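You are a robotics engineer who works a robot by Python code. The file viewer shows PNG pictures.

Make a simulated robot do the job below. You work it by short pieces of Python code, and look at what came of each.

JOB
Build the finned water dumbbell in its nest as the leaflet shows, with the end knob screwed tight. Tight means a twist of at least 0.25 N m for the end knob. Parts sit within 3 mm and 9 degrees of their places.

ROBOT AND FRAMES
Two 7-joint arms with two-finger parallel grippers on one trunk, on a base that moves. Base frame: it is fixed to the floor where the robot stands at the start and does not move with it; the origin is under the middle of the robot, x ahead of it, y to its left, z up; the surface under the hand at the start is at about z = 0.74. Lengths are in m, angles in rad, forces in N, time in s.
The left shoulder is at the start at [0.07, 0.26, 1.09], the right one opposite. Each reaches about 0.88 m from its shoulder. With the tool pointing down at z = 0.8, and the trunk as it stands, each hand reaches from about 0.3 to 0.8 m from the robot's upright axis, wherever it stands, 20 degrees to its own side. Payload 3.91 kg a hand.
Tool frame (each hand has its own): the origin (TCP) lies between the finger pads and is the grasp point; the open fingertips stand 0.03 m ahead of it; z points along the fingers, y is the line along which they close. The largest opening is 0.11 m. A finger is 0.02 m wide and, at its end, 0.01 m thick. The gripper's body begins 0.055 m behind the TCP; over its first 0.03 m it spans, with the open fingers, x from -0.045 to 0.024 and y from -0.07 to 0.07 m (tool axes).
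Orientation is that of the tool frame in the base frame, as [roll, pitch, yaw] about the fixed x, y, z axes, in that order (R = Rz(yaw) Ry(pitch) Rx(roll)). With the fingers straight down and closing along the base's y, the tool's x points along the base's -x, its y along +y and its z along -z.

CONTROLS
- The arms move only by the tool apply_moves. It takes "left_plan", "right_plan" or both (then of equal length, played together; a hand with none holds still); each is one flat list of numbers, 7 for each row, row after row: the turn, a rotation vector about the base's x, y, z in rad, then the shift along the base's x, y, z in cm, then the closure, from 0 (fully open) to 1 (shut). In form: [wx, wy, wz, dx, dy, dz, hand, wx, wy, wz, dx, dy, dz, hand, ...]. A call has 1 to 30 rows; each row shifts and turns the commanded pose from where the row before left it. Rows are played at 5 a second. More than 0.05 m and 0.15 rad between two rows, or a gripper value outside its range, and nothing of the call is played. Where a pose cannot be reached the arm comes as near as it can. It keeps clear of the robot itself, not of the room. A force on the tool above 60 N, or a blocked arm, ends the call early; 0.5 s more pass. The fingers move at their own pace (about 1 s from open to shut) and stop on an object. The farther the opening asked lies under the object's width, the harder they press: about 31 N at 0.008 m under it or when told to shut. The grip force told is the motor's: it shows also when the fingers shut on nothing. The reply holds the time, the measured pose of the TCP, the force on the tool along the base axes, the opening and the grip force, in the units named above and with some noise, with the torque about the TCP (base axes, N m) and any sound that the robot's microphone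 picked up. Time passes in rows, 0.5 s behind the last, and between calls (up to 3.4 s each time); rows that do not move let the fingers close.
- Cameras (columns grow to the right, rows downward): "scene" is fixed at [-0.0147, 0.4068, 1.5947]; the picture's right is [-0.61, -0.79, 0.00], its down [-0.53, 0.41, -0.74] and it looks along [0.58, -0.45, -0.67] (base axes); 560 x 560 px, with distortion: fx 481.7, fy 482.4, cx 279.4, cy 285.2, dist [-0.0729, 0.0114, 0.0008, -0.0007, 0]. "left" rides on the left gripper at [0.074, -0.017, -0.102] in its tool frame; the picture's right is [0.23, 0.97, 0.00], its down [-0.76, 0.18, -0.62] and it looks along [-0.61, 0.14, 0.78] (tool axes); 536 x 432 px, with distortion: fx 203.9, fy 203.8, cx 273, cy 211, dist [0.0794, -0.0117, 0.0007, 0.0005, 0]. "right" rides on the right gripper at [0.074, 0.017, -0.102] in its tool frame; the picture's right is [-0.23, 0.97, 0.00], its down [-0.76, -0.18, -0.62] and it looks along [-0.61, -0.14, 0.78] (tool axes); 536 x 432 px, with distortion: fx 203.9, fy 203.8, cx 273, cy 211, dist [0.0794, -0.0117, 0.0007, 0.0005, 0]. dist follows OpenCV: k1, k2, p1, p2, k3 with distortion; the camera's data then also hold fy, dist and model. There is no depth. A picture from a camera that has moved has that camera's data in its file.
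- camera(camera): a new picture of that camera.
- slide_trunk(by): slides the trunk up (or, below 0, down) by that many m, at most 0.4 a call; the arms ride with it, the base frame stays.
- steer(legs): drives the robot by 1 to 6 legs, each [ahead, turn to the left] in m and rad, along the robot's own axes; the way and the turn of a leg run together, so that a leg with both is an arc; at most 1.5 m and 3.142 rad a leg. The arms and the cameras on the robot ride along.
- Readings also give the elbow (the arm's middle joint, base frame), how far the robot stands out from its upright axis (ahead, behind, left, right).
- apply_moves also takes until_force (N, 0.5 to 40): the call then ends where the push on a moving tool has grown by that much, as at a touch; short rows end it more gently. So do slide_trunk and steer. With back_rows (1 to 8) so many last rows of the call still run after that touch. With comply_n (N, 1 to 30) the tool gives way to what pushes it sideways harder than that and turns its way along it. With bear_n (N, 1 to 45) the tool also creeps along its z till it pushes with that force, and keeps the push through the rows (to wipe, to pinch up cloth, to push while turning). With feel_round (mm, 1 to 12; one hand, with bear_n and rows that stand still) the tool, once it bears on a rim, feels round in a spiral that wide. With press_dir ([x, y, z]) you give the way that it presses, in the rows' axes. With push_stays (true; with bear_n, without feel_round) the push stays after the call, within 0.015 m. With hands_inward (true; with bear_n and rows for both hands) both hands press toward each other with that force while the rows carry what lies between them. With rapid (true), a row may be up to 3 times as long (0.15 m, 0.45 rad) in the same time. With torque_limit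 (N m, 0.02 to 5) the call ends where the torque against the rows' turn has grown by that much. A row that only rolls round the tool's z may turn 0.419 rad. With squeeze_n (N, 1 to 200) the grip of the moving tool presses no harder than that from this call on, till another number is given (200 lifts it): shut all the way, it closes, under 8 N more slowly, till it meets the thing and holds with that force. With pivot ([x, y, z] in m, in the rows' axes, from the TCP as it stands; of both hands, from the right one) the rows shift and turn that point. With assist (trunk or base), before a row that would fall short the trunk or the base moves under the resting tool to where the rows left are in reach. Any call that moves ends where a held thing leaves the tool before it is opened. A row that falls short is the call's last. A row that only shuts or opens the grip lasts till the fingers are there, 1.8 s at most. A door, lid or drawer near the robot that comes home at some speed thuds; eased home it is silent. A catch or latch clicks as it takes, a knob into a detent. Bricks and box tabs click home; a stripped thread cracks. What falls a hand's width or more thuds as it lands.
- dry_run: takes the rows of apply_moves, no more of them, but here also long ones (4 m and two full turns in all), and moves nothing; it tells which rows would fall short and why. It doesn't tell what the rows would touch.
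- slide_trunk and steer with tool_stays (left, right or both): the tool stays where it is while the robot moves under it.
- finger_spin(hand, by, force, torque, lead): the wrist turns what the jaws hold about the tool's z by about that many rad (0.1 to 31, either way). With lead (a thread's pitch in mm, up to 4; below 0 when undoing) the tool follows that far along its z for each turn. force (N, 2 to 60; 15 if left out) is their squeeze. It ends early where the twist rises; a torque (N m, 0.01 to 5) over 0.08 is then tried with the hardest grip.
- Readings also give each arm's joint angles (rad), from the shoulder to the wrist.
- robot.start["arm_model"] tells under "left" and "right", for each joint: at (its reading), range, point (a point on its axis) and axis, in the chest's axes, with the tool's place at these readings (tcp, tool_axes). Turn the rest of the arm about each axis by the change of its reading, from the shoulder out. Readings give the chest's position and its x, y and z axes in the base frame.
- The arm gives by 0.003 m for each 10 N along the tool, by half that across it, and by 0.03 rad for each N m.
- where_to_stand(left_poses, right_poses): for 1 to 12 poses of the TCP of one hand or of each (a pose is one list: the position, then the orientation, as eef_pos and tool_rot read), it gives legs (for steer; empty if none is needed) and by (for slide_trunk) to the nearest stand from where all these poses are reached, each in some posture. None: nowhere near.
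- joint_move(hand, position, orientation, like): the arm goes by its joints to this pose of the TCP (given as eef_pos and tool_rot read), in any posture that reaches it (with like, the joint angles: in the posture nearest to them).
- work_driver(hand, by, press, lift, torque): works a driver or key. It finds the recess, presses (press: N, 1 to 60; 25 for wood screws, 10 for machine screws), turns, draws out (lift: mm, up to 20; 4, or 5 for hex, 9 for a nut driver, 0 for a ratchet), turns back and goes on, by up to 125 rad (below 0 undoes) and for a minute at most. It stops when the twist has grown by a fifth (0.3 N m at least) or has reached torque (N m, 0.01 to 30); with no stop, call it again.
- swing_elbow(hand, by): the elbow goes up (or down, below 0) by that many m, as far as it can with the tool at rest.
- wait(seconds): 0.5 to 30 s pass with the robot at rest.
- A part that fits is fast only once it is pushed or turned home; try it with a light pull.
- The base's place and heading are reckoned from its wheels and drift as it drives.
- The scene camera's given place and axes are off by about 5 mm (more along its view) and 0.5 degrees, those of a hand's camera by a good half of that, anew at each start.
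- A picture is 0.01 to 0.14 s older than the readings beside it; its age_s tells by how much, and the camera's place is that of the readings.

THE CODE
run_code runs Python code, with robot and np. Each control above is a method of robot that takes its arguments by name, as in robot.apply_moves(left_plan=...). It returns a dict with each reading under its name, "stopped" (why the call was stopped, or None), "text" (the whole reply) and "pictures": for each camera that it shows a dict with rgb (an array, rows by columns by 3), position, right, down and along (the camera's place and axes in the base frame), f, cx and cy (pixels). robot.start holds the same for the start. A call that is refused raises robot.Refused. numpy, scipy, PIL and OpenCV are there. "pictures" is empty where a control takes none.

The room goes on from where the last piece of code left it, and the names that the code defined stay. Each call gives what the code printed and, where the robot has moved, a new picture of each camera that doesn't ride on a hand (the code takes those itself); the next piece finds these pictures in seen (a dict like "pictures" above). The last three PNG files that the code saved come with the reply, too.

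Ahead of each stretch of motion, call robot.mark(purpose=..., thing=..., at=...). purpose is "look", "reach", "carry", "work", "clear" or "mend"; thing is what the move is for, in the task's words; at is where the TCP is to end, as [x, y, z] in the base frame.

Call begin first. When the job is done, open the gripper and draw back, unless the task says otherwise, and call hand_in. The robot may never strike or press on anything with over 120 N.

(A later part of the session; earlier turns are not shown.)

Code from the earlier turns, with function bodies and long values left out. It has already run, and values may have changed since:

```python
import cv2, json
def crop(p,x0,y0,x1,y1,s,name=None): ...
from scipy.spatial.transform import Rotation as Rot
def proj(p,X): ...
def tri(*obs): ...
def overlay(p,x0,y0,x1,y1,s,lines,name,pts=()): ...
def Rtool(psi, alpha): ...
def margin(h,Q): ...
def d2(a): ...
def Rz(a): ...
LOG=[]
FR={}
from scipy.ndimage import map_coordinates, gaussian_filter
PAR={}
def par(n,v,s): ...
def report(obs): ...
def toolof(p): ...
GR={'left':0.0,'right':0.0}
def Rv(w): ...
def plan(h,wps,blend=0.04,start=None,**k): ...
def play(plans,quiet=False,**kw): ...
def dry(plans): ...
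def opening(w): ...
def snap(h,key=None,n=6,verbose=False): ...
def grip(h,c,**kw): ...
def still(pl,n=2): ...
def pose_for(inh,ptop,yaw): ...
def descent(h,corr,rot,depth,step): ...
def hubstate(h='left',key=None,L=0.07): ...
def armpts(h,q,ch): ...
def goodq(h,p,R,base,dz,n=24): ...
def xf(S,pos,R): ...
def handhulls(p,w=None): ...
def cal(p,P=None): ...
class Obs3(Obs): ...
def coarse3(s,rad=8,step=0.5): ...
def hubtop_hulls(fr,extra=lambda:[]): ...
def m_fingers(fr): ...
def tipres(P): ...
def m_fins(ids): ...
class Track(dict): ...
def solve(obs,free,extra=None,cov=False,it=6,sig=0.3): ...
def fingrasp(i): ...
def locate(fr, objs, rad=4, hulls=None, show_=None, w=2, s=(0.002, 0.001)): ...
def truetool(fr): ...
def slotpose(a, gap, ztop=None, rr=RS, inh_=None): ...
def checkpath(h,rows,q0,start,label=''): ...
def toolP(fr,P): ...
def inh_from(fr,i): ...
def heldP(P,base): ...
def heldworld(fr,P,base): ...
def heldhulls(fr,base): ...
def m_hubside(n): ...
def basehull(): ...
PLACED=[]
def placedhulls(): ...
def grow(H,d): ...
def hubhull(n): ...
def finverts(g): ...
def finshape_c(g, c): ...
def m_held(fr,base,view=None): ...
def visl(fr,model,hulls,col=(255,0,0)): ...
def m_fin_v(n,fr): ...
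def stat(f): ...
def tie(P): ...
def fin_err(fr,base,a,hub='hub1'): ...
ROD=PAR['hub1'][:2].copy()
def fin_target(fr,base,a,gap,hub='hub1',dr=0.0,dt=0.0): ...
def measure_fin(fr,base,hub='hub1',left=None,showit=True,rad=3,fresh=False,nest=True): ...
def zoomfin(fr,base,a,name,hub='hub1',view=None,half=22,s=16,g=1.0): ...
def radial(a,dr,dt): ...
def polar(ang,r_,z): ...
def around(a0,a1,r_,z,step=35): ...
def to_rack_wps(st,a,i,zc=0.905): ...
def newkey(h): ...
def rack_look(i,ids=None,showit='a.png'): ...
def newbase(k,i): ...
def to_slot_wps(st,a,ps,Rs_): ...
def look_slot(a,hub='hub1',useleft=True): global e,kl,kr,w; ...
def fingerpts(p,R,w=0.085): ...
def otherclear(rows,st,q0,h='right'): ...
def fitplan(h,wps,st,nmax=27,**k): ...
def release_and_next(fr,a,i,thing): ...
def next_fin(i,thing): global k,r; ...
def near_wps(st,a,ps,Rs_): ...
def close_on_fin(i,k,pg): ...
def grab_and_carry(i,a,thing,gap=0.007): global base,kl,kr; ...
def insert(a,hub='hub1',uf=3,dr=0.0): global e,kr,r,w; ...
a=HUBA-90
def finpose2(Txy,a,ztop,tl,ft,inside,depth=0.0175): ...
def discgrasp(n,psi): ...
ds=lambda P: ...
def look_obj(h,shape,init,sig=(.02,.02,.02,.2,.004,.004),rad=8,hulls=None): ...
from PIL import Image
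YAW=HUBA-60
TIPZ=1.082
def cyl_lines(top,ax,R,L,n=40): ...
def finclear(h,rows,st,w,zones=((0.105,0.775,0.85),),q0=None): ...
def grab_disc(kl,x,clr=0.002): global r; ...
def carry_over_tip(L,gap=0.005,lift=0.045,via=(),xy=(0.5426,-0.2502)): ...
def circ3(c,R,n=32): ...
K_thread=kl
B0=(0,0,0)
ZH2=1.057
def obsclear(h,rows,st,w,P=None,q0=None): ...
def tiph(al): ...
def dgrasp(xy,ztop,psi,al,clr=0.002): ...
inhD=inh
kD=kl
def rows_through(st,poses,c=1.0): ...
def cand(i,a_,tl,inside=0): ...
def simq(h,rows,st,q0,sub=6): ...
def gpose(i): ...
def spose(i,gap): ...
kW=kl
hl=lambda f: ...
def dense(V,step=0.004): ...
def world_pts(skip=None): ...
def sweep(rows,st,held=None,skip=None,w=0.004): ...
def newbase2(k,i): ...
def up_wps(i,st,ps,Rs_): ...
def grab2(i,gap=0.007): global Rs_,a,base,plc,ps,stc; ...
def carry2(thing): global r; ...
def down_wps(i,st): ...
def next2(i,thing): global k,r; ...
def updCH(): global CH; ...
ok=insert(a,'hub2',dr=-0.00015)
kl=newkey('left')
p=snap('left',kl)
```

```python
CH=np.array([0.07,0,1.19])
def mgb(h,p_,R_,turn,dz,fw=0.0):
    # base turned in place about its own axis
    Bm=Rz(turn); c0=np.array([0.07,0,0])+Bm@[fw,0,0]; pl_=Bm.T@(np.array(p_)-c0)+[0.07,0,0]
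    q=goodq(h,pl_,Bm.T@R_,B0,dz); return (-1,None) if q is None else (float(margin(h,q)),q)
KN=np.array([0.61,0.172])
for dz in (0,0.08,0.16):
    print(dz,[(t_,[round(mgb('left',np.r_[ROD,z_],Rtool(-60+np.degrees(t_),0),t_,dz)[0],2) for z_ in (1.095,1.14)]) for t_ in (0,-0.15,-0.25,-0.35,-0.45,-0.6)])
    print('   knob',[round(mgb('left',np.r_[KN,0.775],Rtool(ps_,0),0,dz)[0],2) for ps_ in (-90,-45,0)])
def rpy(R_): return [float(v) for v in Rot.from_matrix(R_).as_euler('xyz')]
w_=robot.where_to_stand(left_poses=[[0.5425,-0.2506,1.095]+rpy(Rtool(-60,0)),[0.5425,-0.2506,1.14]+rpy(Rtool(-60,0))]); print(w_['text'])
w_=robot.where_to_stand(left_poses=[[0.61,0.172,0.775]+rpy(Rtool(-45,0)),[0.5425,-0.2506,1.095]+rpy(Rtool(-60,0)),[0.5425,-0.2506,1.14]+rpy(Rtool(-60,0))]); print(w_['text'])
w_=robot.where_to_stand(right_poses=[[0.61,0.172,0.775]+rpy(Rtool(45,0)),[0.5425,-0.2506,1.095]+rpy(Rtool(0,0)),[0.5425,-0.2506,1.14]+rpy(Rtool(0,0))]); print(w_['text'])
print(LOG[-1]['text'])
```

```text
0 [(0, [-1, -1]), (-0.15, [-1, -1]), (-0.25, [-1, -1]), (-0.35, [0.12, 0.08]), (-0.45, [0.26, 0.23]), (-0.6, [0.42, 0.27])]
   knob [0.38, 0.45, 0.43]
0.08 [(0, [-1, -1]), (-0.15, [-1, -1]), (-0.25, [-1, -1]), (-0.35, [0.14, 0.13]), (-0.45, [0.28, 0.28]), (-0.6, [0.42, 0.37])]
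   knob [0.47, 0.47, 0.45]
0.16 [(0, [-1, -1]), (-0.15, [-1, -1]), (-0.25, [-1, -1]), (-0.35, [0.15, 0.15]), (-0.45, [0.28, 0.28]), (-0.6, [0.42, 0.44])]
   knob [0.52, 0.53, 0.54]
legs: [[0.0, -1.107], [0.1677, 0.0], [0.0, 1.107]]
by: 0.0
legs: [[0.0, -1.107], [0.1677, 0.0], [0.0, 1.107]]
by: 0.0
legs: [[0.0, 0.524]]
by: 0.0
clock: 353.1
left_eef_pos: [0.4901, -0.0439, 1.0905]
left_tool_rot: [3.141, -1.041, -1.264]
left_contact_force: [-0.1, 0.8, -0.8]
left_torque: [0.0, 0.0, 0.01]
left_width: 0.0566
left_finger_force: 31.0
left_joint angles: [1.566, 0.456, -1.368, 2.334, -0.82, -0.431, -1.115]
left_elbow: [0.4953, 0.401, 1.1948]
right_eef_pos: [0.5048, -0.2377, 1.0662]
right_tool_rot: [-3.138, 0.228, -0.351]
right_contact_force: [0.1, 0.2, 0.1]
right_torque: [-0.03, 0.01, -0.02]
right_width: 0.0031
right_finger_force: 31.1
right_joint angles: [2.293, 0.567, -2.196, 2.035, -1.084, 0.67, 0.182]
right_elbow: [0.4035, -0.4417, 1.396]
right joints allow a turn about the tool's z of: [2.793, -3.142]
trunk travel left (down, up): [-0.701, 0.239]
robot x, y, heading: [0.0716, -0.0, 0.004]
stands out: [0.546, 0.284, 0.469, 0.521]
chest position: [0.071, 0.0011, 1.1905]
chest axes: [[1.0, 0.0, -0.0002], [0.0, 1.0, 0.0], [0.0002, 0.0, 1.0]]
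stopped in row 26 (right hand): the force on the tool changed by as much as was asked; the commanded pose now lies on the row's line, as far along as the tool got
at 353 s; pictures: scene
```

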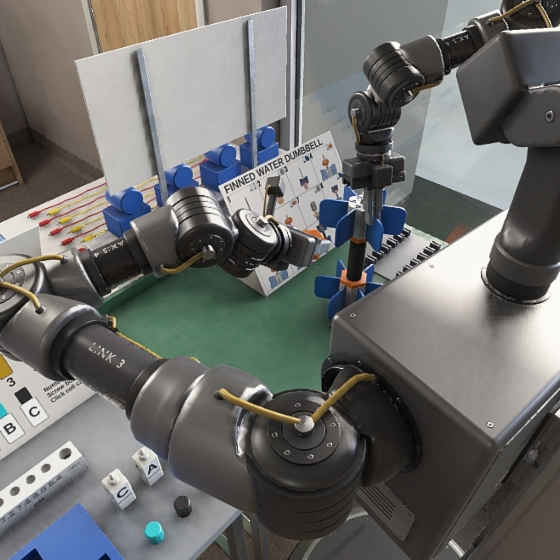

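```python
print(tri((cal(FR['Lx290']),np.array([932/2,296/2])),(cal(FR[kW]),np.array([822/2,123/2]))))
print(tri((cal(FR['Lx290']),np.array([932/2,296/2])),(cal(FR[kW]),np.array([822/2,123/2])),(cal(FR['R_a']),np.array([985/2,548/2]))))
print(tri((cal(FR['Lx290']),np.array([745/2,292/2])),(cal(FR[kW]),np.array([675/2,175/2]))))
print(tri((cal(FR['Lx290']),np.array([738/2,345/2])),(cal(FR[kW]),np.array([668/2,255/2]))))
crop(FR['S0'],280,0,560,280,4,'a.png')
st=truetool(kr)
pP=np.array([0.45,-0.42,1.14]); RP=Rtool(-20,-5)
w=[(st[0]+np.r_[0.004*d2(a),0.05],st[1],None),(polar(-150,0.10,1.13),Rtool(-20,-10),None),(pP,RP,opening(0.05))]
g0=GR['right']; GR['right']=opening(0.018); plR=still(plan('right',w,start=st,blend=0.03,v=0.03,ramp=4),1); GR['right']=g0
if (a,ZH2) not in PLACED: PLACED.append((a,ZH2))
cl=sweep(plR,st,w=0.018); print(len(plR),dry({'right':plR}))
q=simq('right',plR,st,LOG[-1]['right_joint angles'],sub=2)[-1]; X=np.vstack([armpts('right',q,CH),fingerpts(pP,RP,0.05)])
for t_ in (0,-0.25,-0.5,-0.6): Y=(X-[0.07,0,0])@Rz(t_).T+[0.07,0,0]; j=Y[:,1].argmin(); print(t_,Y[j])
```

```text
(array([ 0.3   , -0.7864,  0.8372]), [0.0014, 0.0014])
(array([ 0.2878, -0.8398,  0.8128]), [0.0079, 0.0011, 0.0078])
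(array([ 0.4633, -0.6894,  0.7407]), [0.0005, 0.0005])
(array([ 0.3644, -0.965 ,  0.3626]), [0.0008, 0.0008])
clear mm [5, 8, 11, 26, 35, 42, 45, 50, 65, 83, 100, 110, 112] q end [ 2.75  0.92 -2.47  2.09 -1.44  0.69 -0.33]
13 every row is in reach
0 [ 0.2596 -0.6346  1.373 ]
-0.25 [ 0.118  -0.6663  1.3817]
-0.5 [-0.0255 -0.6602  1.3857]
-0.6 [ 0.1802 -0.6684  1.2591]
at 353 s; pictures: scene, a.png
```

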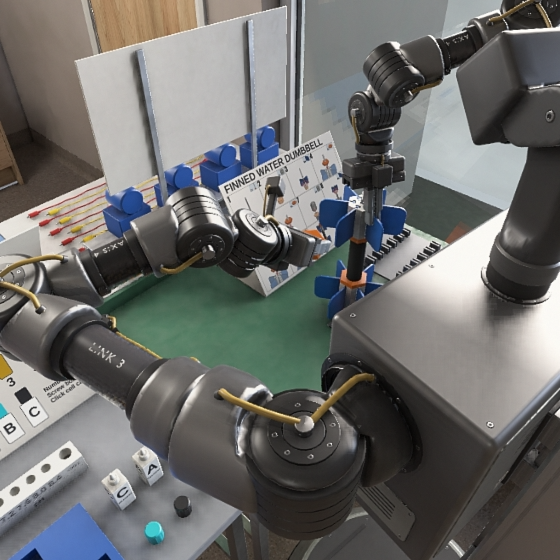

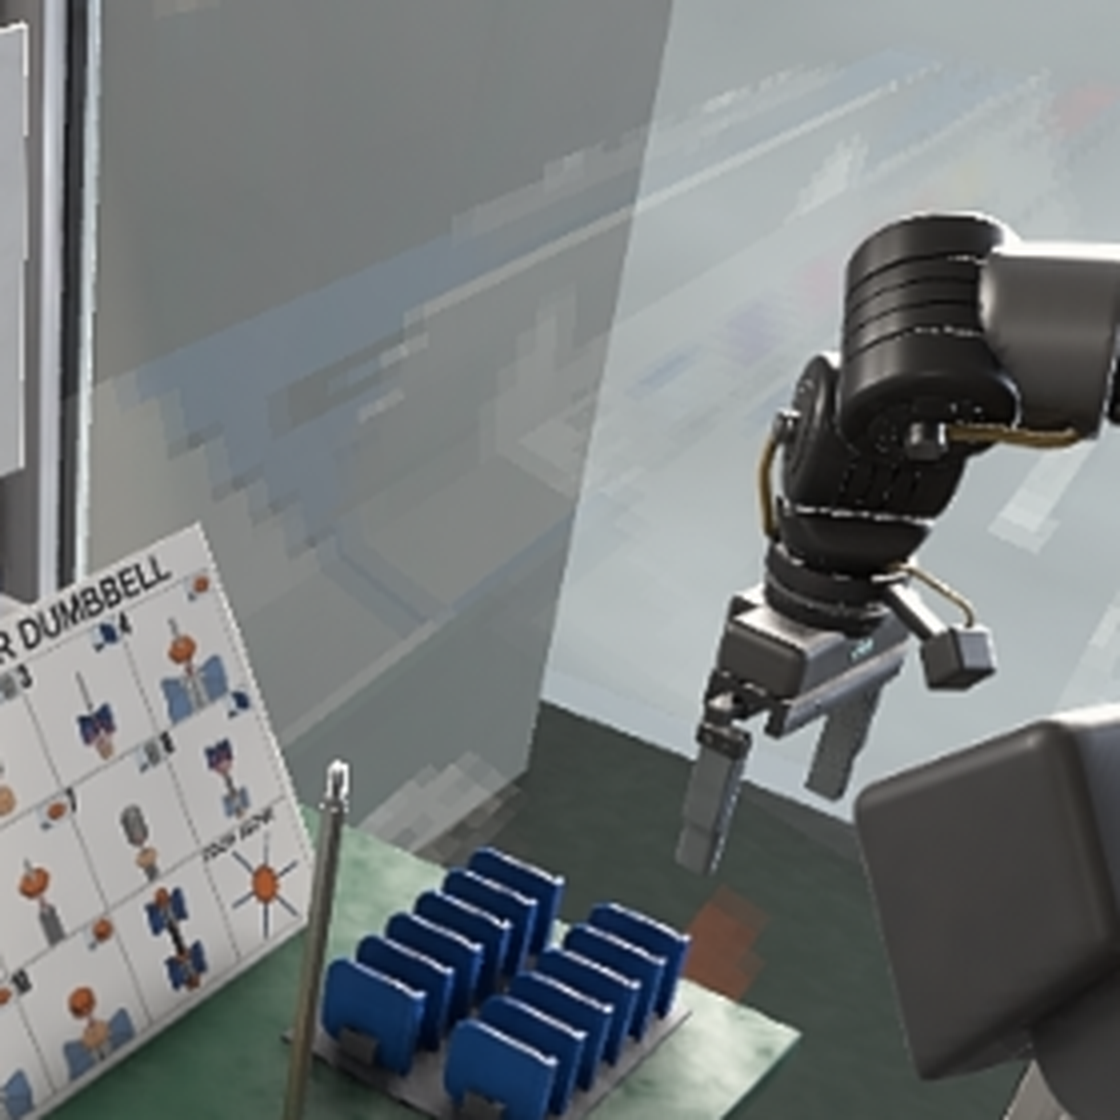

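```python
pP=np.array([0.44,-0.41,1.10]); RP=Rtool(-20,-8)
w=[(st[0]+np.r_[0.009*d2(a),0.05],st[1],None),(polar(-150,0.11,1.125),Rtool(-20,-11),None),(pP,RP,opening(0.05))]
g0=GR['right']; GR['right']=opening(0.018); plR=still(plan('right',w,start=st,blend=0.03,v=0.03,ramp=4),1); GR['right']=g0
cl=sweep(plR,st,w=0.018); t=dry({'right':plR}); print(len(plR),t); assert t=='every row is in reach'
robot.mark(purpose='clear',thing='fin',at=[float(v) for v in pP])
grip('right',opening(0.018),quiet=True); r=play({'right':plR}); print(r['right_elbow'])
kl=newkey('left'); p=snap('left',kl); crop(p,200,0,400,150,5,'b.png')
pt,Rt=toolof(p); Ro=Rt@inhD[1]
par('tmp',np.zeros(6),np.array([.002,.002,.002,.02,.02,.02]))
mh=lambda P:xf(np.concatenate([ds(P),np.zeros(ds(P).shape[:2]+(1,))],-1),pt+Rt@inhD[0]+P['tmp'][:3],Rv(P['tmp'][3:])@Ro)
o=Obs3(kl,mh,lambda:handhulls(FR[kl]),thr=8,w=2)
for rad_ in (1.5,1.2,1.0): o.assoc(rad_); solve([o],['tmp'],it=3)
print('disc shift in hand',PAR['tmp']); report([o])
inh=inhD; st=(pt,Rt); pB,RB=pose_for(inh,np.r_[0.5426,-0.2503,TIPZ+0.010+0.005],YAW)
wps=[(pB+np.r_[-0.075*d2(-70),0.014],RB,None),(pB+[0,0,0.012],RB,None),(pB,RB,None)]
pl=still(plan('left',wps,blend=0.025,start=st,v=0.028,ramp=4),2)
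p_,R_=st; cl=[]
for row in pl:
    p_=p_+row[3:6]/100; R_=Rv(row[:3])@R_; c=p_+R_@inh[0]; cl.append((round(float(np.linalg.norm(c[:2]-ROD)),3),round(float(c[2]-0.01-TIPZ),3)))
print(len(pl),dry({'left':np.vstack([pl,[0,0,0,0,0,-3.2,1]])}),cl); checkpath('left',pl,LOG[-1]['left_joint angles'],st); print(otherclear(pl,st,LOG[-1]['left_joint angles'],h='left').min())
```

```text
clear mm [6, 9, 15, 26, 36, 42, 40, 45, 60, 76, 87, 90] q end [ 2.64  0.97 -2.41  2.16 -1.41  0.64 -0.24]
12 every row is in reach
["right joints allow a turn about the tool's z of: [2.793, -3.142]"]
right: pos [ 0.4392 -0.4096  1.0987] rot [ 3.138  0.138 -0.348] F [0.2, 1.1, -0.2] T [-0.01, 0.01, 0.0] w 0.0531 g 0.1 q [2.628, 0.981, -2.388, 2.171, -1.429, 0.632, -0.239]
["right joints allow a turn about the tool's z of: [3.142, -2.618]"]
[0.2723, -0.5606, 1.376]
disc shift in hand [ 0.0003 -0.0004 -0.0008 -0.025  -0.0015 -0.0028]
Lx900 n156 0.26
13 every row is in reach [(0.193, -0.018), (0.18, -0.014), (0.159, -0.008), (0.135, -0.0), (0.111, 0.007), (0.087, 0.015), (0.061, 0.019), (0.034, 0.018), (0.012, 0.017), (0.0, 0.01), (0.0, 0.005), (0.0, 0.005), (0.0, 0.005)]
 rows 13 rod clear 0.086 margin 0.1 err 0.0 q end [ 1.96 -0.3  -1.52  1.5  -1.13 -0.2  -0.61]
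0.074
at 357 s; pictures: scene, b.png
```

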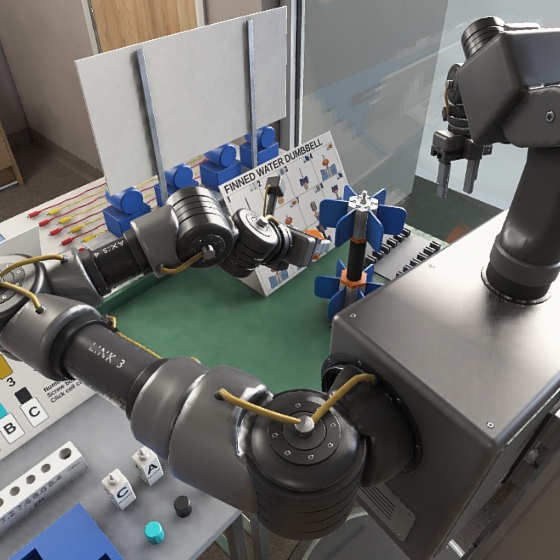

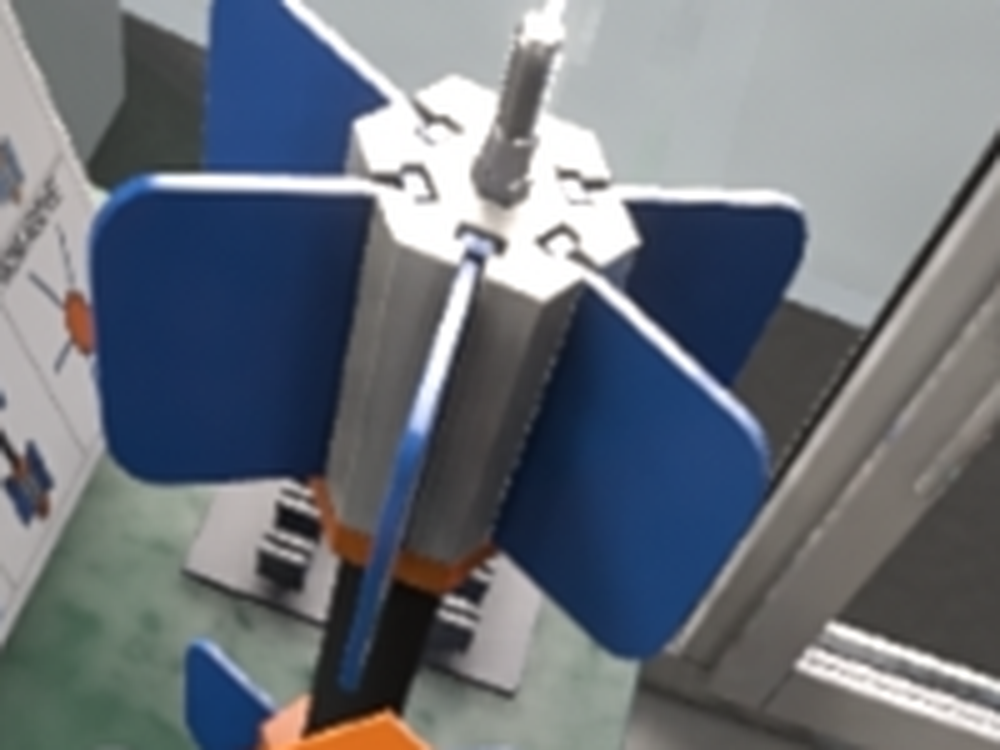

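```python
def refit_inh(k_,inh0,shape):
    pt,Rt=toolof(FR[k_]); par('tmp',np.zeros(6),np.array([.003,.003,.003,.05,.05,.05]))
    mh=lambda P:xf(np.concatenate([shape(P),np.zeros(shape(P).shape[:2]+(1,))],-1),pt+Rt@(inh0[0]+inh0[1]@P['tmp'][:3]),Rt@inh0[1]@Rv(P['tmp'][3:]))
    o=Obs3(k_,mh,lambda:handhulls(FR[k_]),thr=8,w=2)
    for rad_ in (1.5,1.2,1.0): o.assoc(rad_); solve([o],['tmp'],it=3)
    solve([o],['tmp'],cov=True); report([o]); d=PAR['tmp']; return inh0[0]+inh0[1]@d[:3],inh0[1]@Rv(d[3:])
for k_ in (kD,kW,'Lx750',kl): inhN=refit_inh(k_,inhD,ds)
Image.fromarray(np.hstack([np.array(crop(FR[k_],215,135,325,245,6)) for k_ in (kD,kl)])).save('a.png')
```

```text
tmp [-0.     -0.     -0.      0.0032 -0.0021  0.0005] +- [0.     0.0001 0.0002 0.0089 0.0087 0.0031]
Lx510 n156 0.09
tmp [ 0.0001 -0.0005 -0.0006 -0.0071 -0.0239 -0.0012] +- [0.     0.0001 0.0002 0.0105 0.0098 0.0033]
Lx540 n156 0.23
tmp [-0.0007  0.0007 -0.0013 -0.0073 -0.0315 -0.0011] +- [0.     0.0001 0.0002 0.0114 0.0099 0.0034]
Lx750 n154 0.30
tmp [ 0.0002  0.0001 -0.0011 -0.0069 -0.0311 -0.0002] +- [0.     0.0001 0.0002 0.0106 0.0098 0.0034]
Lx900 n156 0.26
at 357 s; pictures: a.png
```

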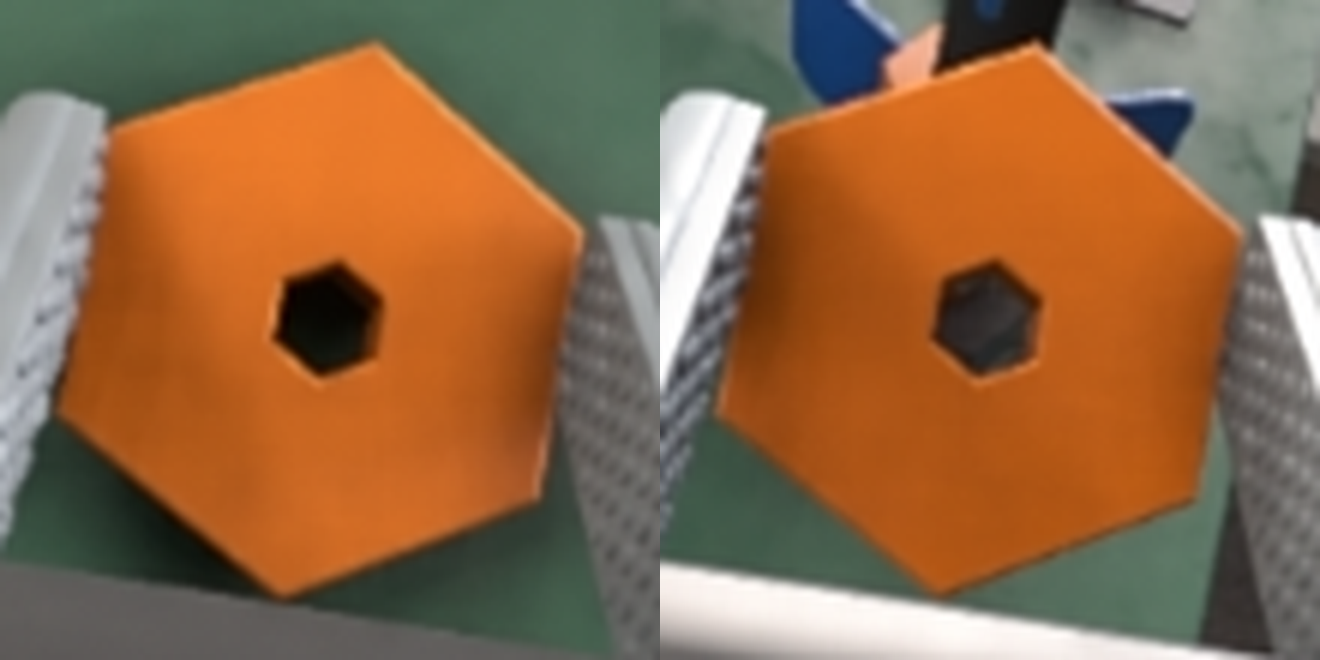

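```python
robot.mark(purpose='carry',thing='last cap disc',at=[float(v) for v in pose_for(inh,np.r_[ROD,1.067],YAW)[0]])
r=play({'left':pl}); updCH()
kl=newkey('left'); p=hubstate('left',kl,L=0.01)
pt,Rt=toolof(p); c=pt+Rt@inh[0]
q=dict(cal(p)); q['rgb']=(255*(p['rgbf']/255)**0.6).astype(np.uint8)
overlay(q,250,168,290,208,22,[(circ3(np.r_[c[:2],TIPZ],0.0035),(0,255,0))],'a.png'); crop(p,150,60,400,260,4,'b.png')
```

```text
left: pos [ 0.5374 -0.2441  1.1205] rot [-3.135 -0.694 -0.891] F [0.0, 0.3, -1.0] T [0.0, -0.02, -0.02] w 0.0566 g 30.7 q [1.957, -0.304, -1.501, 1.487, -1.148, -0.199, -0.616]
["left joints allow a turn about the tool's z of: [1.92, -3.665]"]
chest [0.0708 0.0007 1.1902] [0.0716, -0.0, 0.004]
top [ 0.5419 -0.2506  1.099 ] bottom [ 0.5419 -0.2505  1.089 ] axis [ 0.0001 -0.0047  1.    ] yaw -50.66
at 360 s; pictures: scene, a.png, b.png
```

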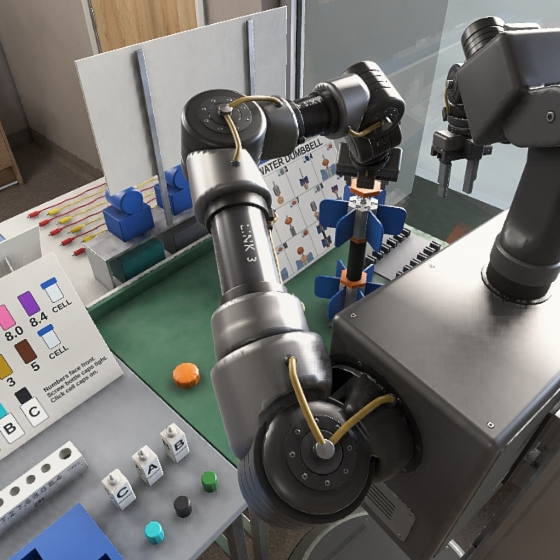

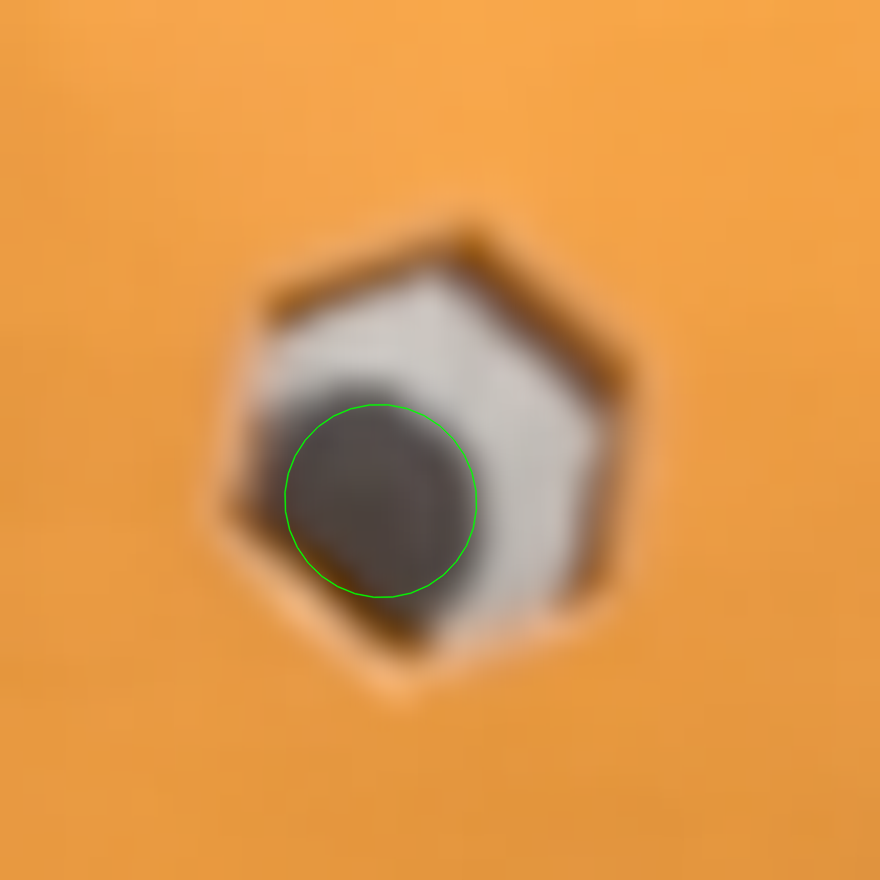

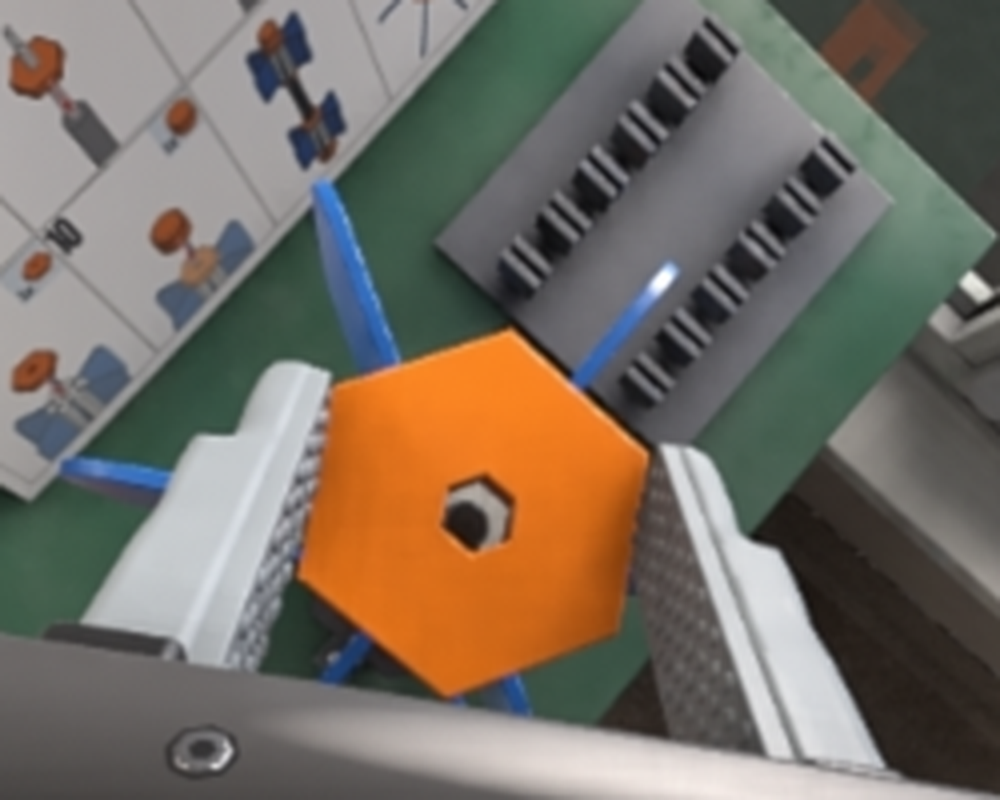

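```python
d=c[2]-1.067; corr=np.r_[0.0005*d2(39.4),0]
pl=np.vstack([descent('left',corr,[-0.003,0,0],d-0.008,0.003),descent('left',[0,0,0],[0,0,0],0.012,0.0013)]); print(len(pl))
r=play({'left':pl},until_force=3.5)
kl=newkey('left'); p=hubstate('left',kl,L=0.01)
crop(p,150,60,400,260,4,'a.png'); ps=snap('scene'); crop(ps,310,150,420,260,8,'b.png')
```

```text
18
left: pos [ 0.5379 -0.2435  1.089 ] rot [ 3.138 -0.702 -0.884] F [-0.7, 0.4, -0.6] T [0.01, 0.02, 0.02] w 0.0566 g 31.1 q [1.895, -0.298, -1.543, 1.522, -1.114, -0.267, -0.613]
STOPPED stopped in row 16 (left hand): the force on the tool changed by as much as was asked; the commanded pose now lies on the row's line, as far along as the tool got
["left joints allow a turn about the tool's z of: [1.92, -3.665]", "stopped in row 16 (left hand): the force on the tool changed by as much as was asked; the commanded pose now lies on the row's line, as far along as the tool got"]
top [ 0.543  -0.2504  1.0686] bottom [ 0.543  -0.2504  1.0586] axis [-0.0007  0.0069  1.    ] yaw -50.68
at 363 s; pictures: scene, a.png, b.png
```

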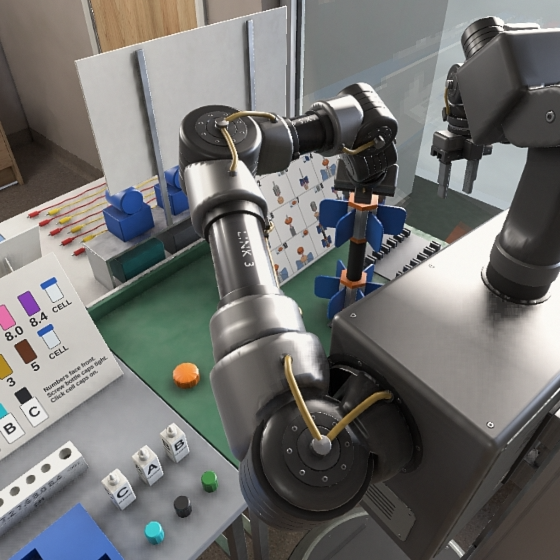

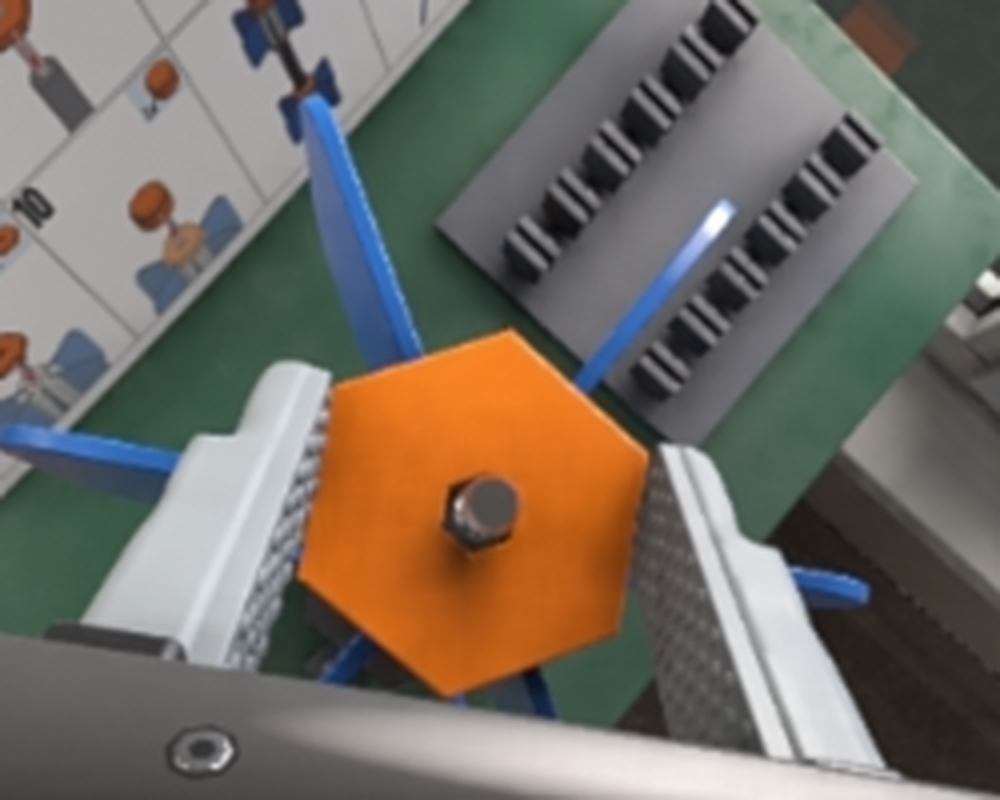

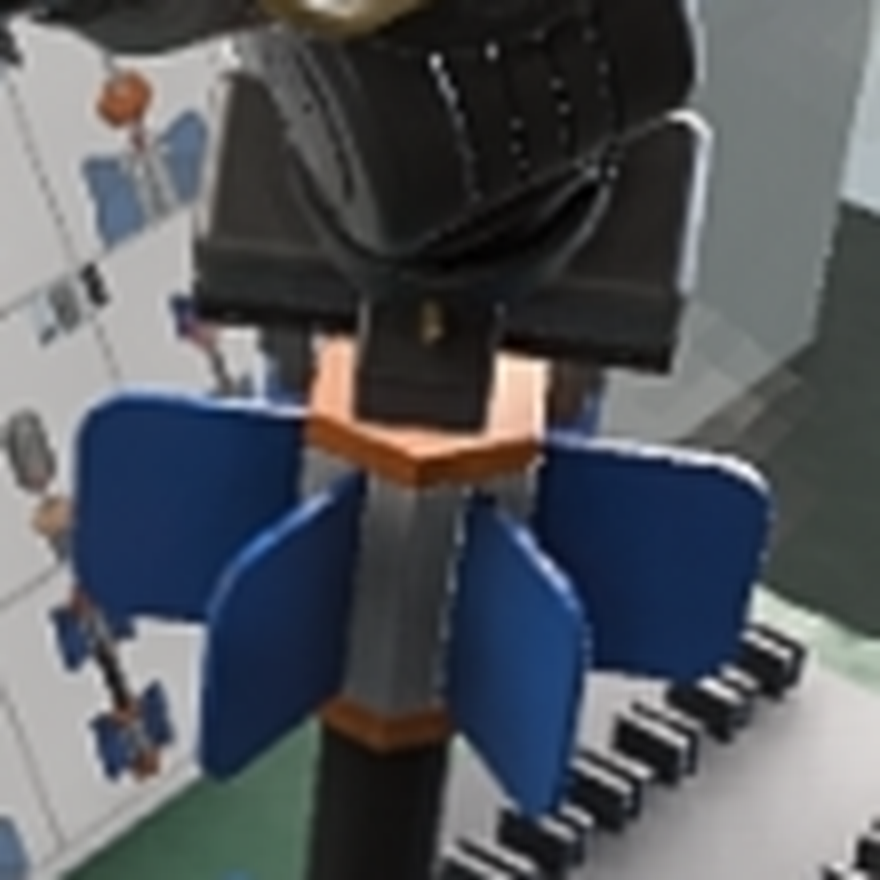

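```python
K0=np.array([0.61,0.172,0.755]); ims=[]
for k_ in [k_ for k_ in FR if FR[k_]['cam'] in('left','scene')]:
    q=cal(FR[k_]); d=(K0-q['position'])
    if d@q['along']<=0.02: continue
    uv=proj(q,K0[None])[0]; H,W=q['rgb'].shape[:2]
    if 15<uv[0]<W-15 and 15<uv[1]<H-15:
        col=q['rgb'][int(uv[1]),int(uv[0])].astype(int)
        if col[0]-col[2]<50: continue
        print(k_,uv.round(1),np.linalg.norm(d).round(3))
        x0,y0=int(uv[0])-30,int(uv[1])-30
        im=np.array(crop(q,x0,y0,x0+60,y0+60,6)); cv2.putText(im,k_,(3,15),0,0.5,(255,255,0)); ims.append(im)
while len(ims)%3: ims.append(np.zeros_like(ims[0]))
Image.fromarray(np.vstack([np.hstack(ims[i:i+3]) for i in range(0,len(ims),3)])).save('a.png')
for ps_ in (-30,0,30,60,90): print('knob',ps_,np.round(mgb('left',np.r_[KN,0.775],Rtool(ps_,0),0,0)[1],2))
for ps_ in (-60,0,60,90,120): print('rod',ps_,np.round(mgb('left',np.r_[ROD,1.11],Rtool(ps_,0),-0.5,0)[1],2))
crop(FR[K_thread],280,40,360,130,12,'b.png')
```

```text
S0 [185.5 376.9] 1.065
L0 [138.2 162.1] 0.505
S1 [185.5 376.9] 1.065
L3 [221.  217.5] 0.218
S3 [185.5 376.9] 1.065
S4 [185.5 376.9] 1.065
L11 [ 36.1 206.4] 0.244
L11h [ 34.6 206.4] 0.245
Lx500 [37.9 27.9] 0.235
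knob -30 [ 1.56  0.29 -2.14  1.5  -1.    0.02 -0.87]
knob 0 [ 1.57  0.28 -2.16  1.51 -0.98  0.03 -0.34]
knob 30 [ 1.54  0.3  -2.11  1.5  -1.02  0.01  0.16]
knob 60 [ 1.55  0.29 -2.13  1.5  -1.01  0.02  0.69]
knob 90 [ 1.54  0.3  -2.11  1.5  -1.02  0.01  1.21]
rod -60 [ 2.24 -0.08 -2.08  1.41 -1.12  0.74 -0.63]
rod 0 [ 2.23 -0.08 -2.07  1.41 -1.13  0.74  0.41]
rod 60 [ 2.24 -0.08 -2.09  1.41 -1.11  0.75  1.47]
rod 90 [ 2.23 -0.08 -2.07  1.41 -1.13  0.74  1.98]
rod 120 [ 2.26 -0.09 -2.12  1.42 -1.06  0.76  2.54]
at 363 s; pictures: a.png, b.png
```

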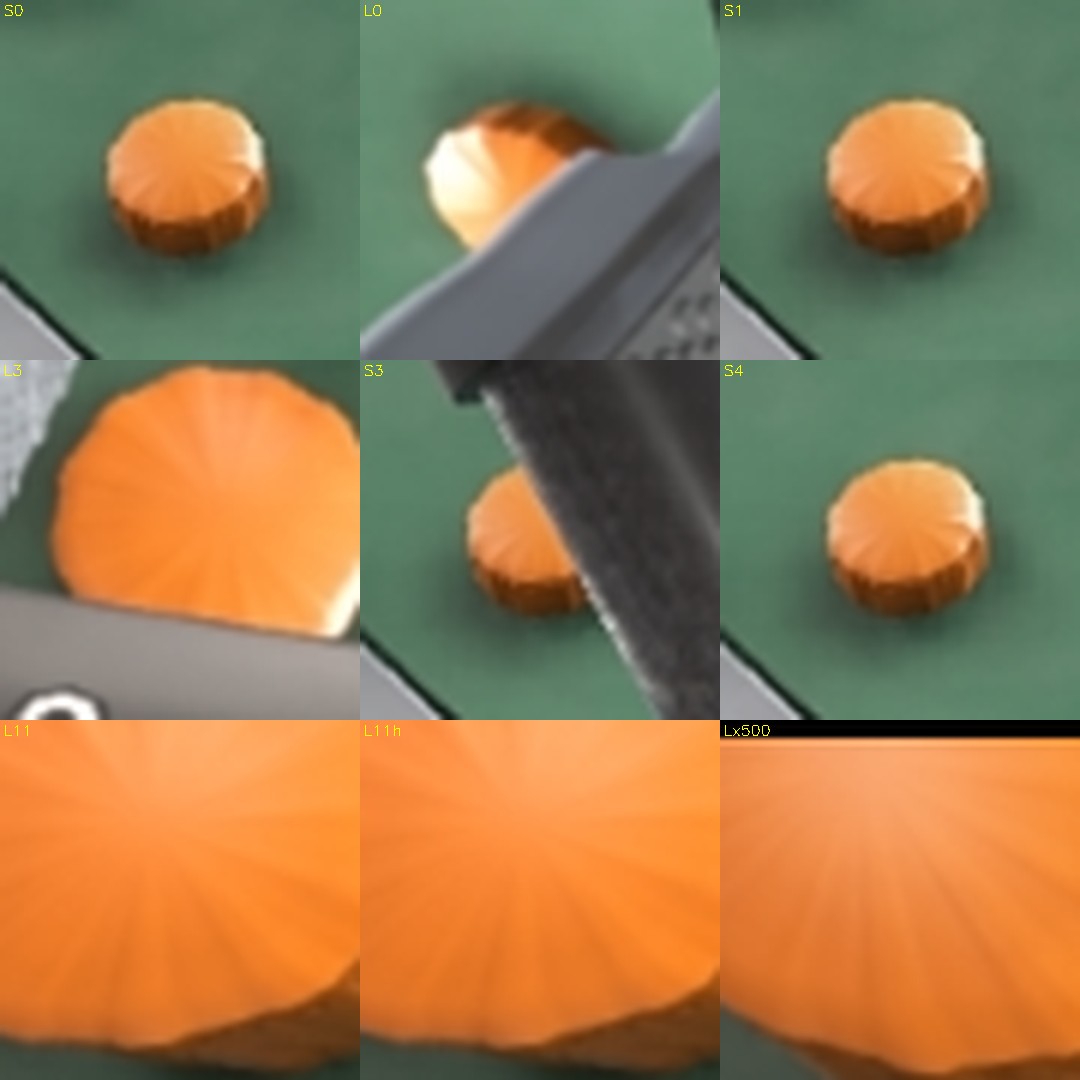

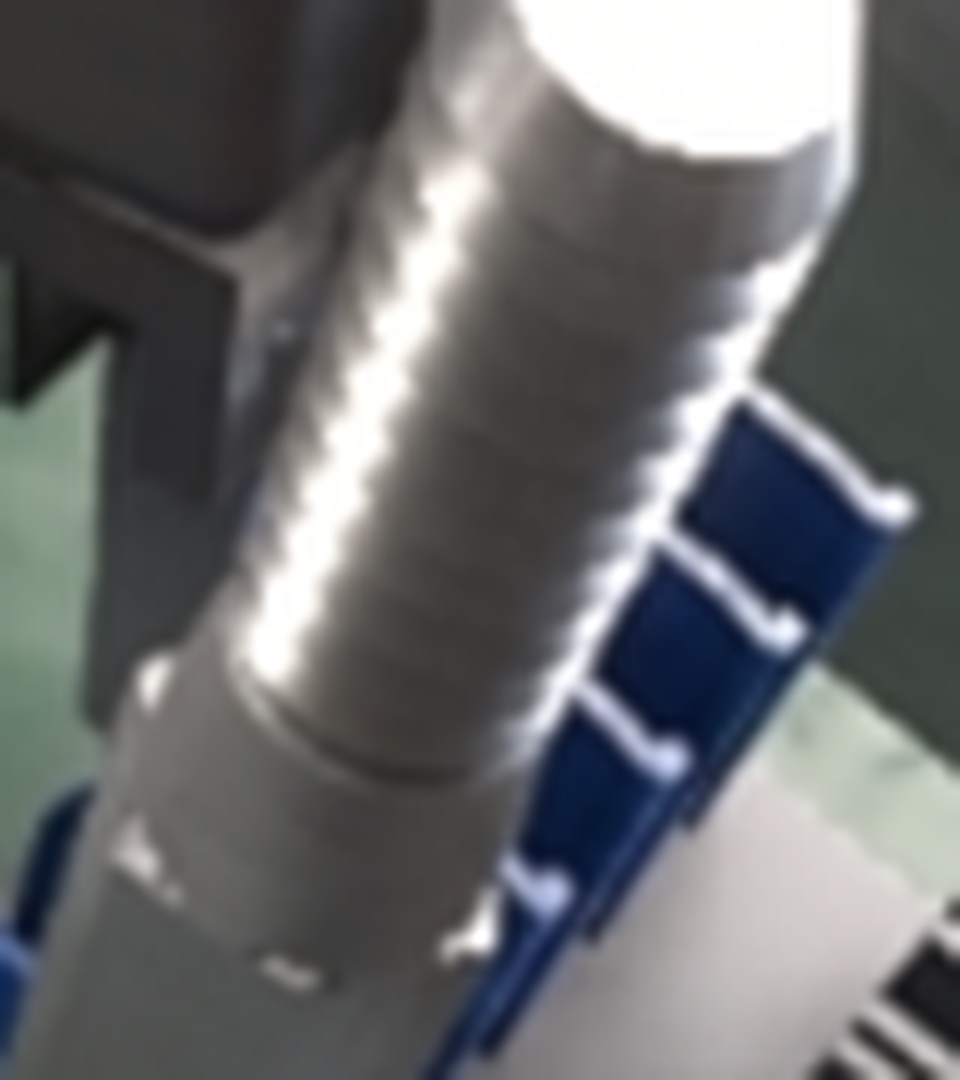

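```python
pth=FR[K_thread]; q=cal(pth); ptt,Rtt=toolof(pth)
axy=(ptt+Rtt@np.array([-0.0048,0,0.0231]))[:2]; print(axy,q['position'])
th0=np.degrees(np.arctan2(*(q['position'][:2]-axy)[::-1]))
zs=np.arange(1.050,1.086,0.00005); ths=np.radians(th0+np.linspace(-85,85,171))
X=np.array([[axy[0]+0.004*np.cos(t),axy[1]+0.004*np.sin(t),z_] for z_ in zs[::-1] for t in ths]); uv=proj(q,X)
U=map_coordinates(pth['rgbf'].mean(2),[uv[:,1],uv[:,0]],order=3).reshape(len(zs),len(ths))
HPs=U-gaussian_filter(U,(20,0))
Image.fromarray(np.hstack([np.clip(U,0,255),np.clip(128+HPs*8,0,255)]).astype(np.uint8)).resize((171*2*3,len(zs))).save('a.png')
sel=(zs[::-1]>1.0665)&(zs[::-1]<1.079); zz=zs[::-1][sel]
pit=np.arange(0.8,2.6,0.01); A=np.array([np.abs((HPs[sel]*np.hanning(sel.sum())[:,None]*np.exp(2j*np.pi*zz/(pp/1000))[:,None]).sum(0)) for pp in pit]).mean(1)
print(pit[A.argmax()],[(round(pp,2),int(v)) for pp,v in zip(pit[::10],A[::10])])
pp=pit[A.argmax()]; ph=(HPs[sel]*np.hanning(sel.sum())[:,None]*np.exp(2j*np.pi*zz/(pp/1000))[:,None]).sum(0)
print([(int(round(np.degrees(t)-th0)),int(np.degrees(np.angle(v))),int(abs(v))) for t,v in zip(ths[::10],ph[::10])])
```

```text
[ 0.5424 -0.2516] [ 0.5166 -0.1956  1.1202]
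1.5500000000000007 [(np.float64(0.8), 34), (np.float64(0.9), 39), (np.float64(1.0), 52), (np.float64(1.1), 39), (np.float64(1.2), 30), (np.float64(1.3), 91), (np.float64(1.4), 258), (np.float64(1.5), 393), (np.float64(1.6), 401), (np.float64(1.7), 314), (np.float64(1.8), 205), (np.float64(1.9), 131), (np.float64(2.0), 100), (np.float64(2.1), 91), (np.float64(2.2), 93), (np.float64(2.3), 100), (np.float64(2.4), 106), (np.float64(2.5), 109)]
[(-85, -168, 741), (-75, -62, 816), (-65, 11, 1059), (-55, 77, 1455), (-45, 149, 141), (-35, -74, 351), (-25, -3, 792), (-15, 118, 42), (-5, 120, 121), (5, 131, 120), (15, 98, 88), (25, 125, 69), (35, 45, 86), (45, -6, 45), (55, -145, 78), (65, 135, 324), (75, 65, 552), (85, -34, 763)]
at 363 s; pictures: a.png
```

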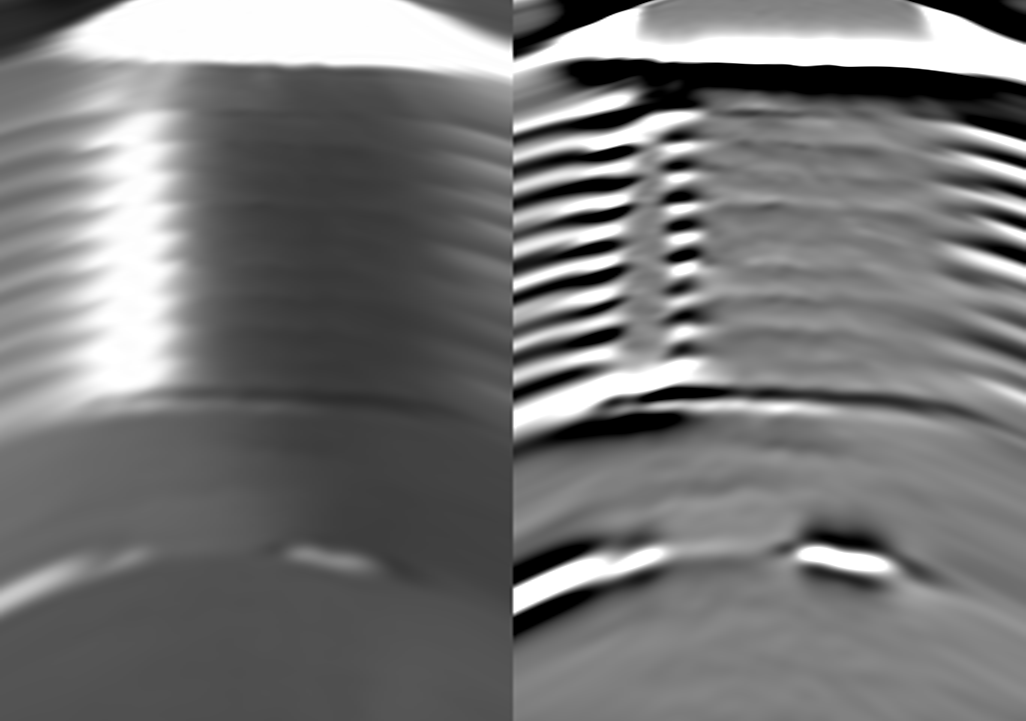

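```python
kDisc=kl
Kc,e_=tri((cal(FR['L3']),np.array([191+228/6-0.5,187+143/6-0.5])),(cal(FR['L11']),np.array([6+155/6-0.5,176+103/6-0.5])),(cal(FR['S0']),np.array([155+187/6-0.5,346+163/6-0.5]))); print(Kc,e_)
st=toolof(FR[kl]); PK=90; Rk=Rtool(PK,0); pre=np.r_[Kc[:2],0.815]
p1=st[0]-0.03*st[1][:,2]+[0,0,0.012]
wps=[(p1,st[1],None),(np.array([0.51,-0.12,1.11]),Rtool(-25,32),None),(np.array([0.57,0.06,1.0]),Rtool(35,12),None),(pre+[0,0,0.05],Rtool(PK-5,0),opening(0.08)),(pre,Rk,opening(0.08))]
GRs=GR['left']; GR['left']=opening(0.074)
pl=still(fitplan('left',wps,st,nmax=28,blend=0.04),2); GR['left']=GRs
zones=((0.095,0.775,0.85),(0.095,0.985,1.057),(0.008,1.0,1.083))
print(len(pl),dry({'left':np.vstack([pl[:-1],[0,0,0,0,0,-4.3,0.3]])}),finclear('left',pl,st,0.074,zones),obsclear('left',np.vstack([pl,[0,0,0,0,0,-4.3,0.3]]),st,0.08).min()); checkpath('left',pl,LOG[-1]['left_joint angles'],st)
```

```text
[0.6179 0.1682 0.7602] [0.0013, 0.0008, 0.002]
25 every row is in reach [0.009 0.026 0.035 0.031 0.026 0.019 0.016 0.029 0.053 0.073 0.079 0.091 0.11  0.129 0.148 0.172 0.199 0.215 0.233 0.253 0.259 0.259 0.259 0.259 0.259] 0.104
 rows 25 rod clear 0.068 margin 0.03 err 0.0 q end [ 1.52  0.34 -1.9   1.5  -1.22 -0.02  1.17]
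at 363 s; pictures: scene
```

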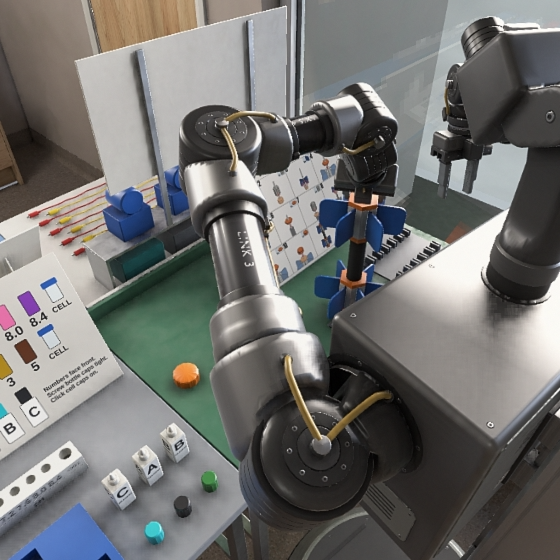

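```python
wps=[(p1,st[1],None),(np.array([0.515,-0.11,1.122]),Rtool(-25,38),None),(np.array([0.575,0.06,1.0]),Rtool(35,18),None),(pre+[0,0,0.05],Rtool(PK-5,0),opening(0.08)),(pre,Rk,opening(0.08))]
GRs=GR['left']; GR['left']=opening(0.074)
pl=still(fitplan('left',wps,st,nmax=28,blend=0.04),2); GR['left']=GRs
t=dry({'left':pl}); fc=finclear('left',pl,st,0.074,zones); print(len(pl),t,fc); checkpath('left',pl,LOG[-1]['left_joint angles'],st)
assert t=='every row is in reach'
robot.mark(purpose='clear',thing='last cap disc',at=[float(v) for v in p1])
r=grip('left',opening(0.074))
robot.mark(purpose='reach',thing='end knob',at=[float(Kc[0]),float(Kc[1]),0.773])
r=play({'left':pl}); updCH()
kl=newkey('left'); p=snap('left',kl); crop(p,190,100,350,250,7,'a.png')
ps=snap('scene','S_top'); crop(ps,310,150,420,260,8,'b.png')
```

```text
25 every row is in reach [0.009 0.026 0.037 0.037 0.036 0.032 0.026 0.039 0.06  0.075 0.081 0.093 0.109 0.124 0.145 0.169 0.194 0.21  0.23  0.252 0.259 0.259 0.259 0.259 0.259]
 rows 25 rod clear 0.068 margin 0.03 err 0.0 q end [ 1.54  0.33 -1.93  1.5  -1.2  -0.01  1.18]
left: pos [ 0.5382 -0.2438  1.0887] rot [ 3.138 -0.702 -0.884] F [-0.1, -0.1, 0.5] T [0.0, 0.01, 0.03] w 0.0738 g 0.1 q [1.895, -0.298, -1.543, 1.522, -1.112, -0.267, -0.613]
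["left joints allow a turn about the tool's z of: [1.92, -3.665]"]
left: pos [0.6188 0.1688 0.814 ] rot [-3.137  0.002  1.573] F [-0.2, 0.9, 0.5] T [0.02, -0.02, 0.01] w 0.0795 g 0.0 q [1.663, 0.278, -2.176, 1.546, -0.991, 0.106, 1.272]
["left joints allow a turn about the tool's z of: [4.363, -1.92]"]
chest [0.0713 0.0017 1.1871] [0.0716, -0.0, 0.004]
at 369 s; pictures: scene, a.png, b.png
```

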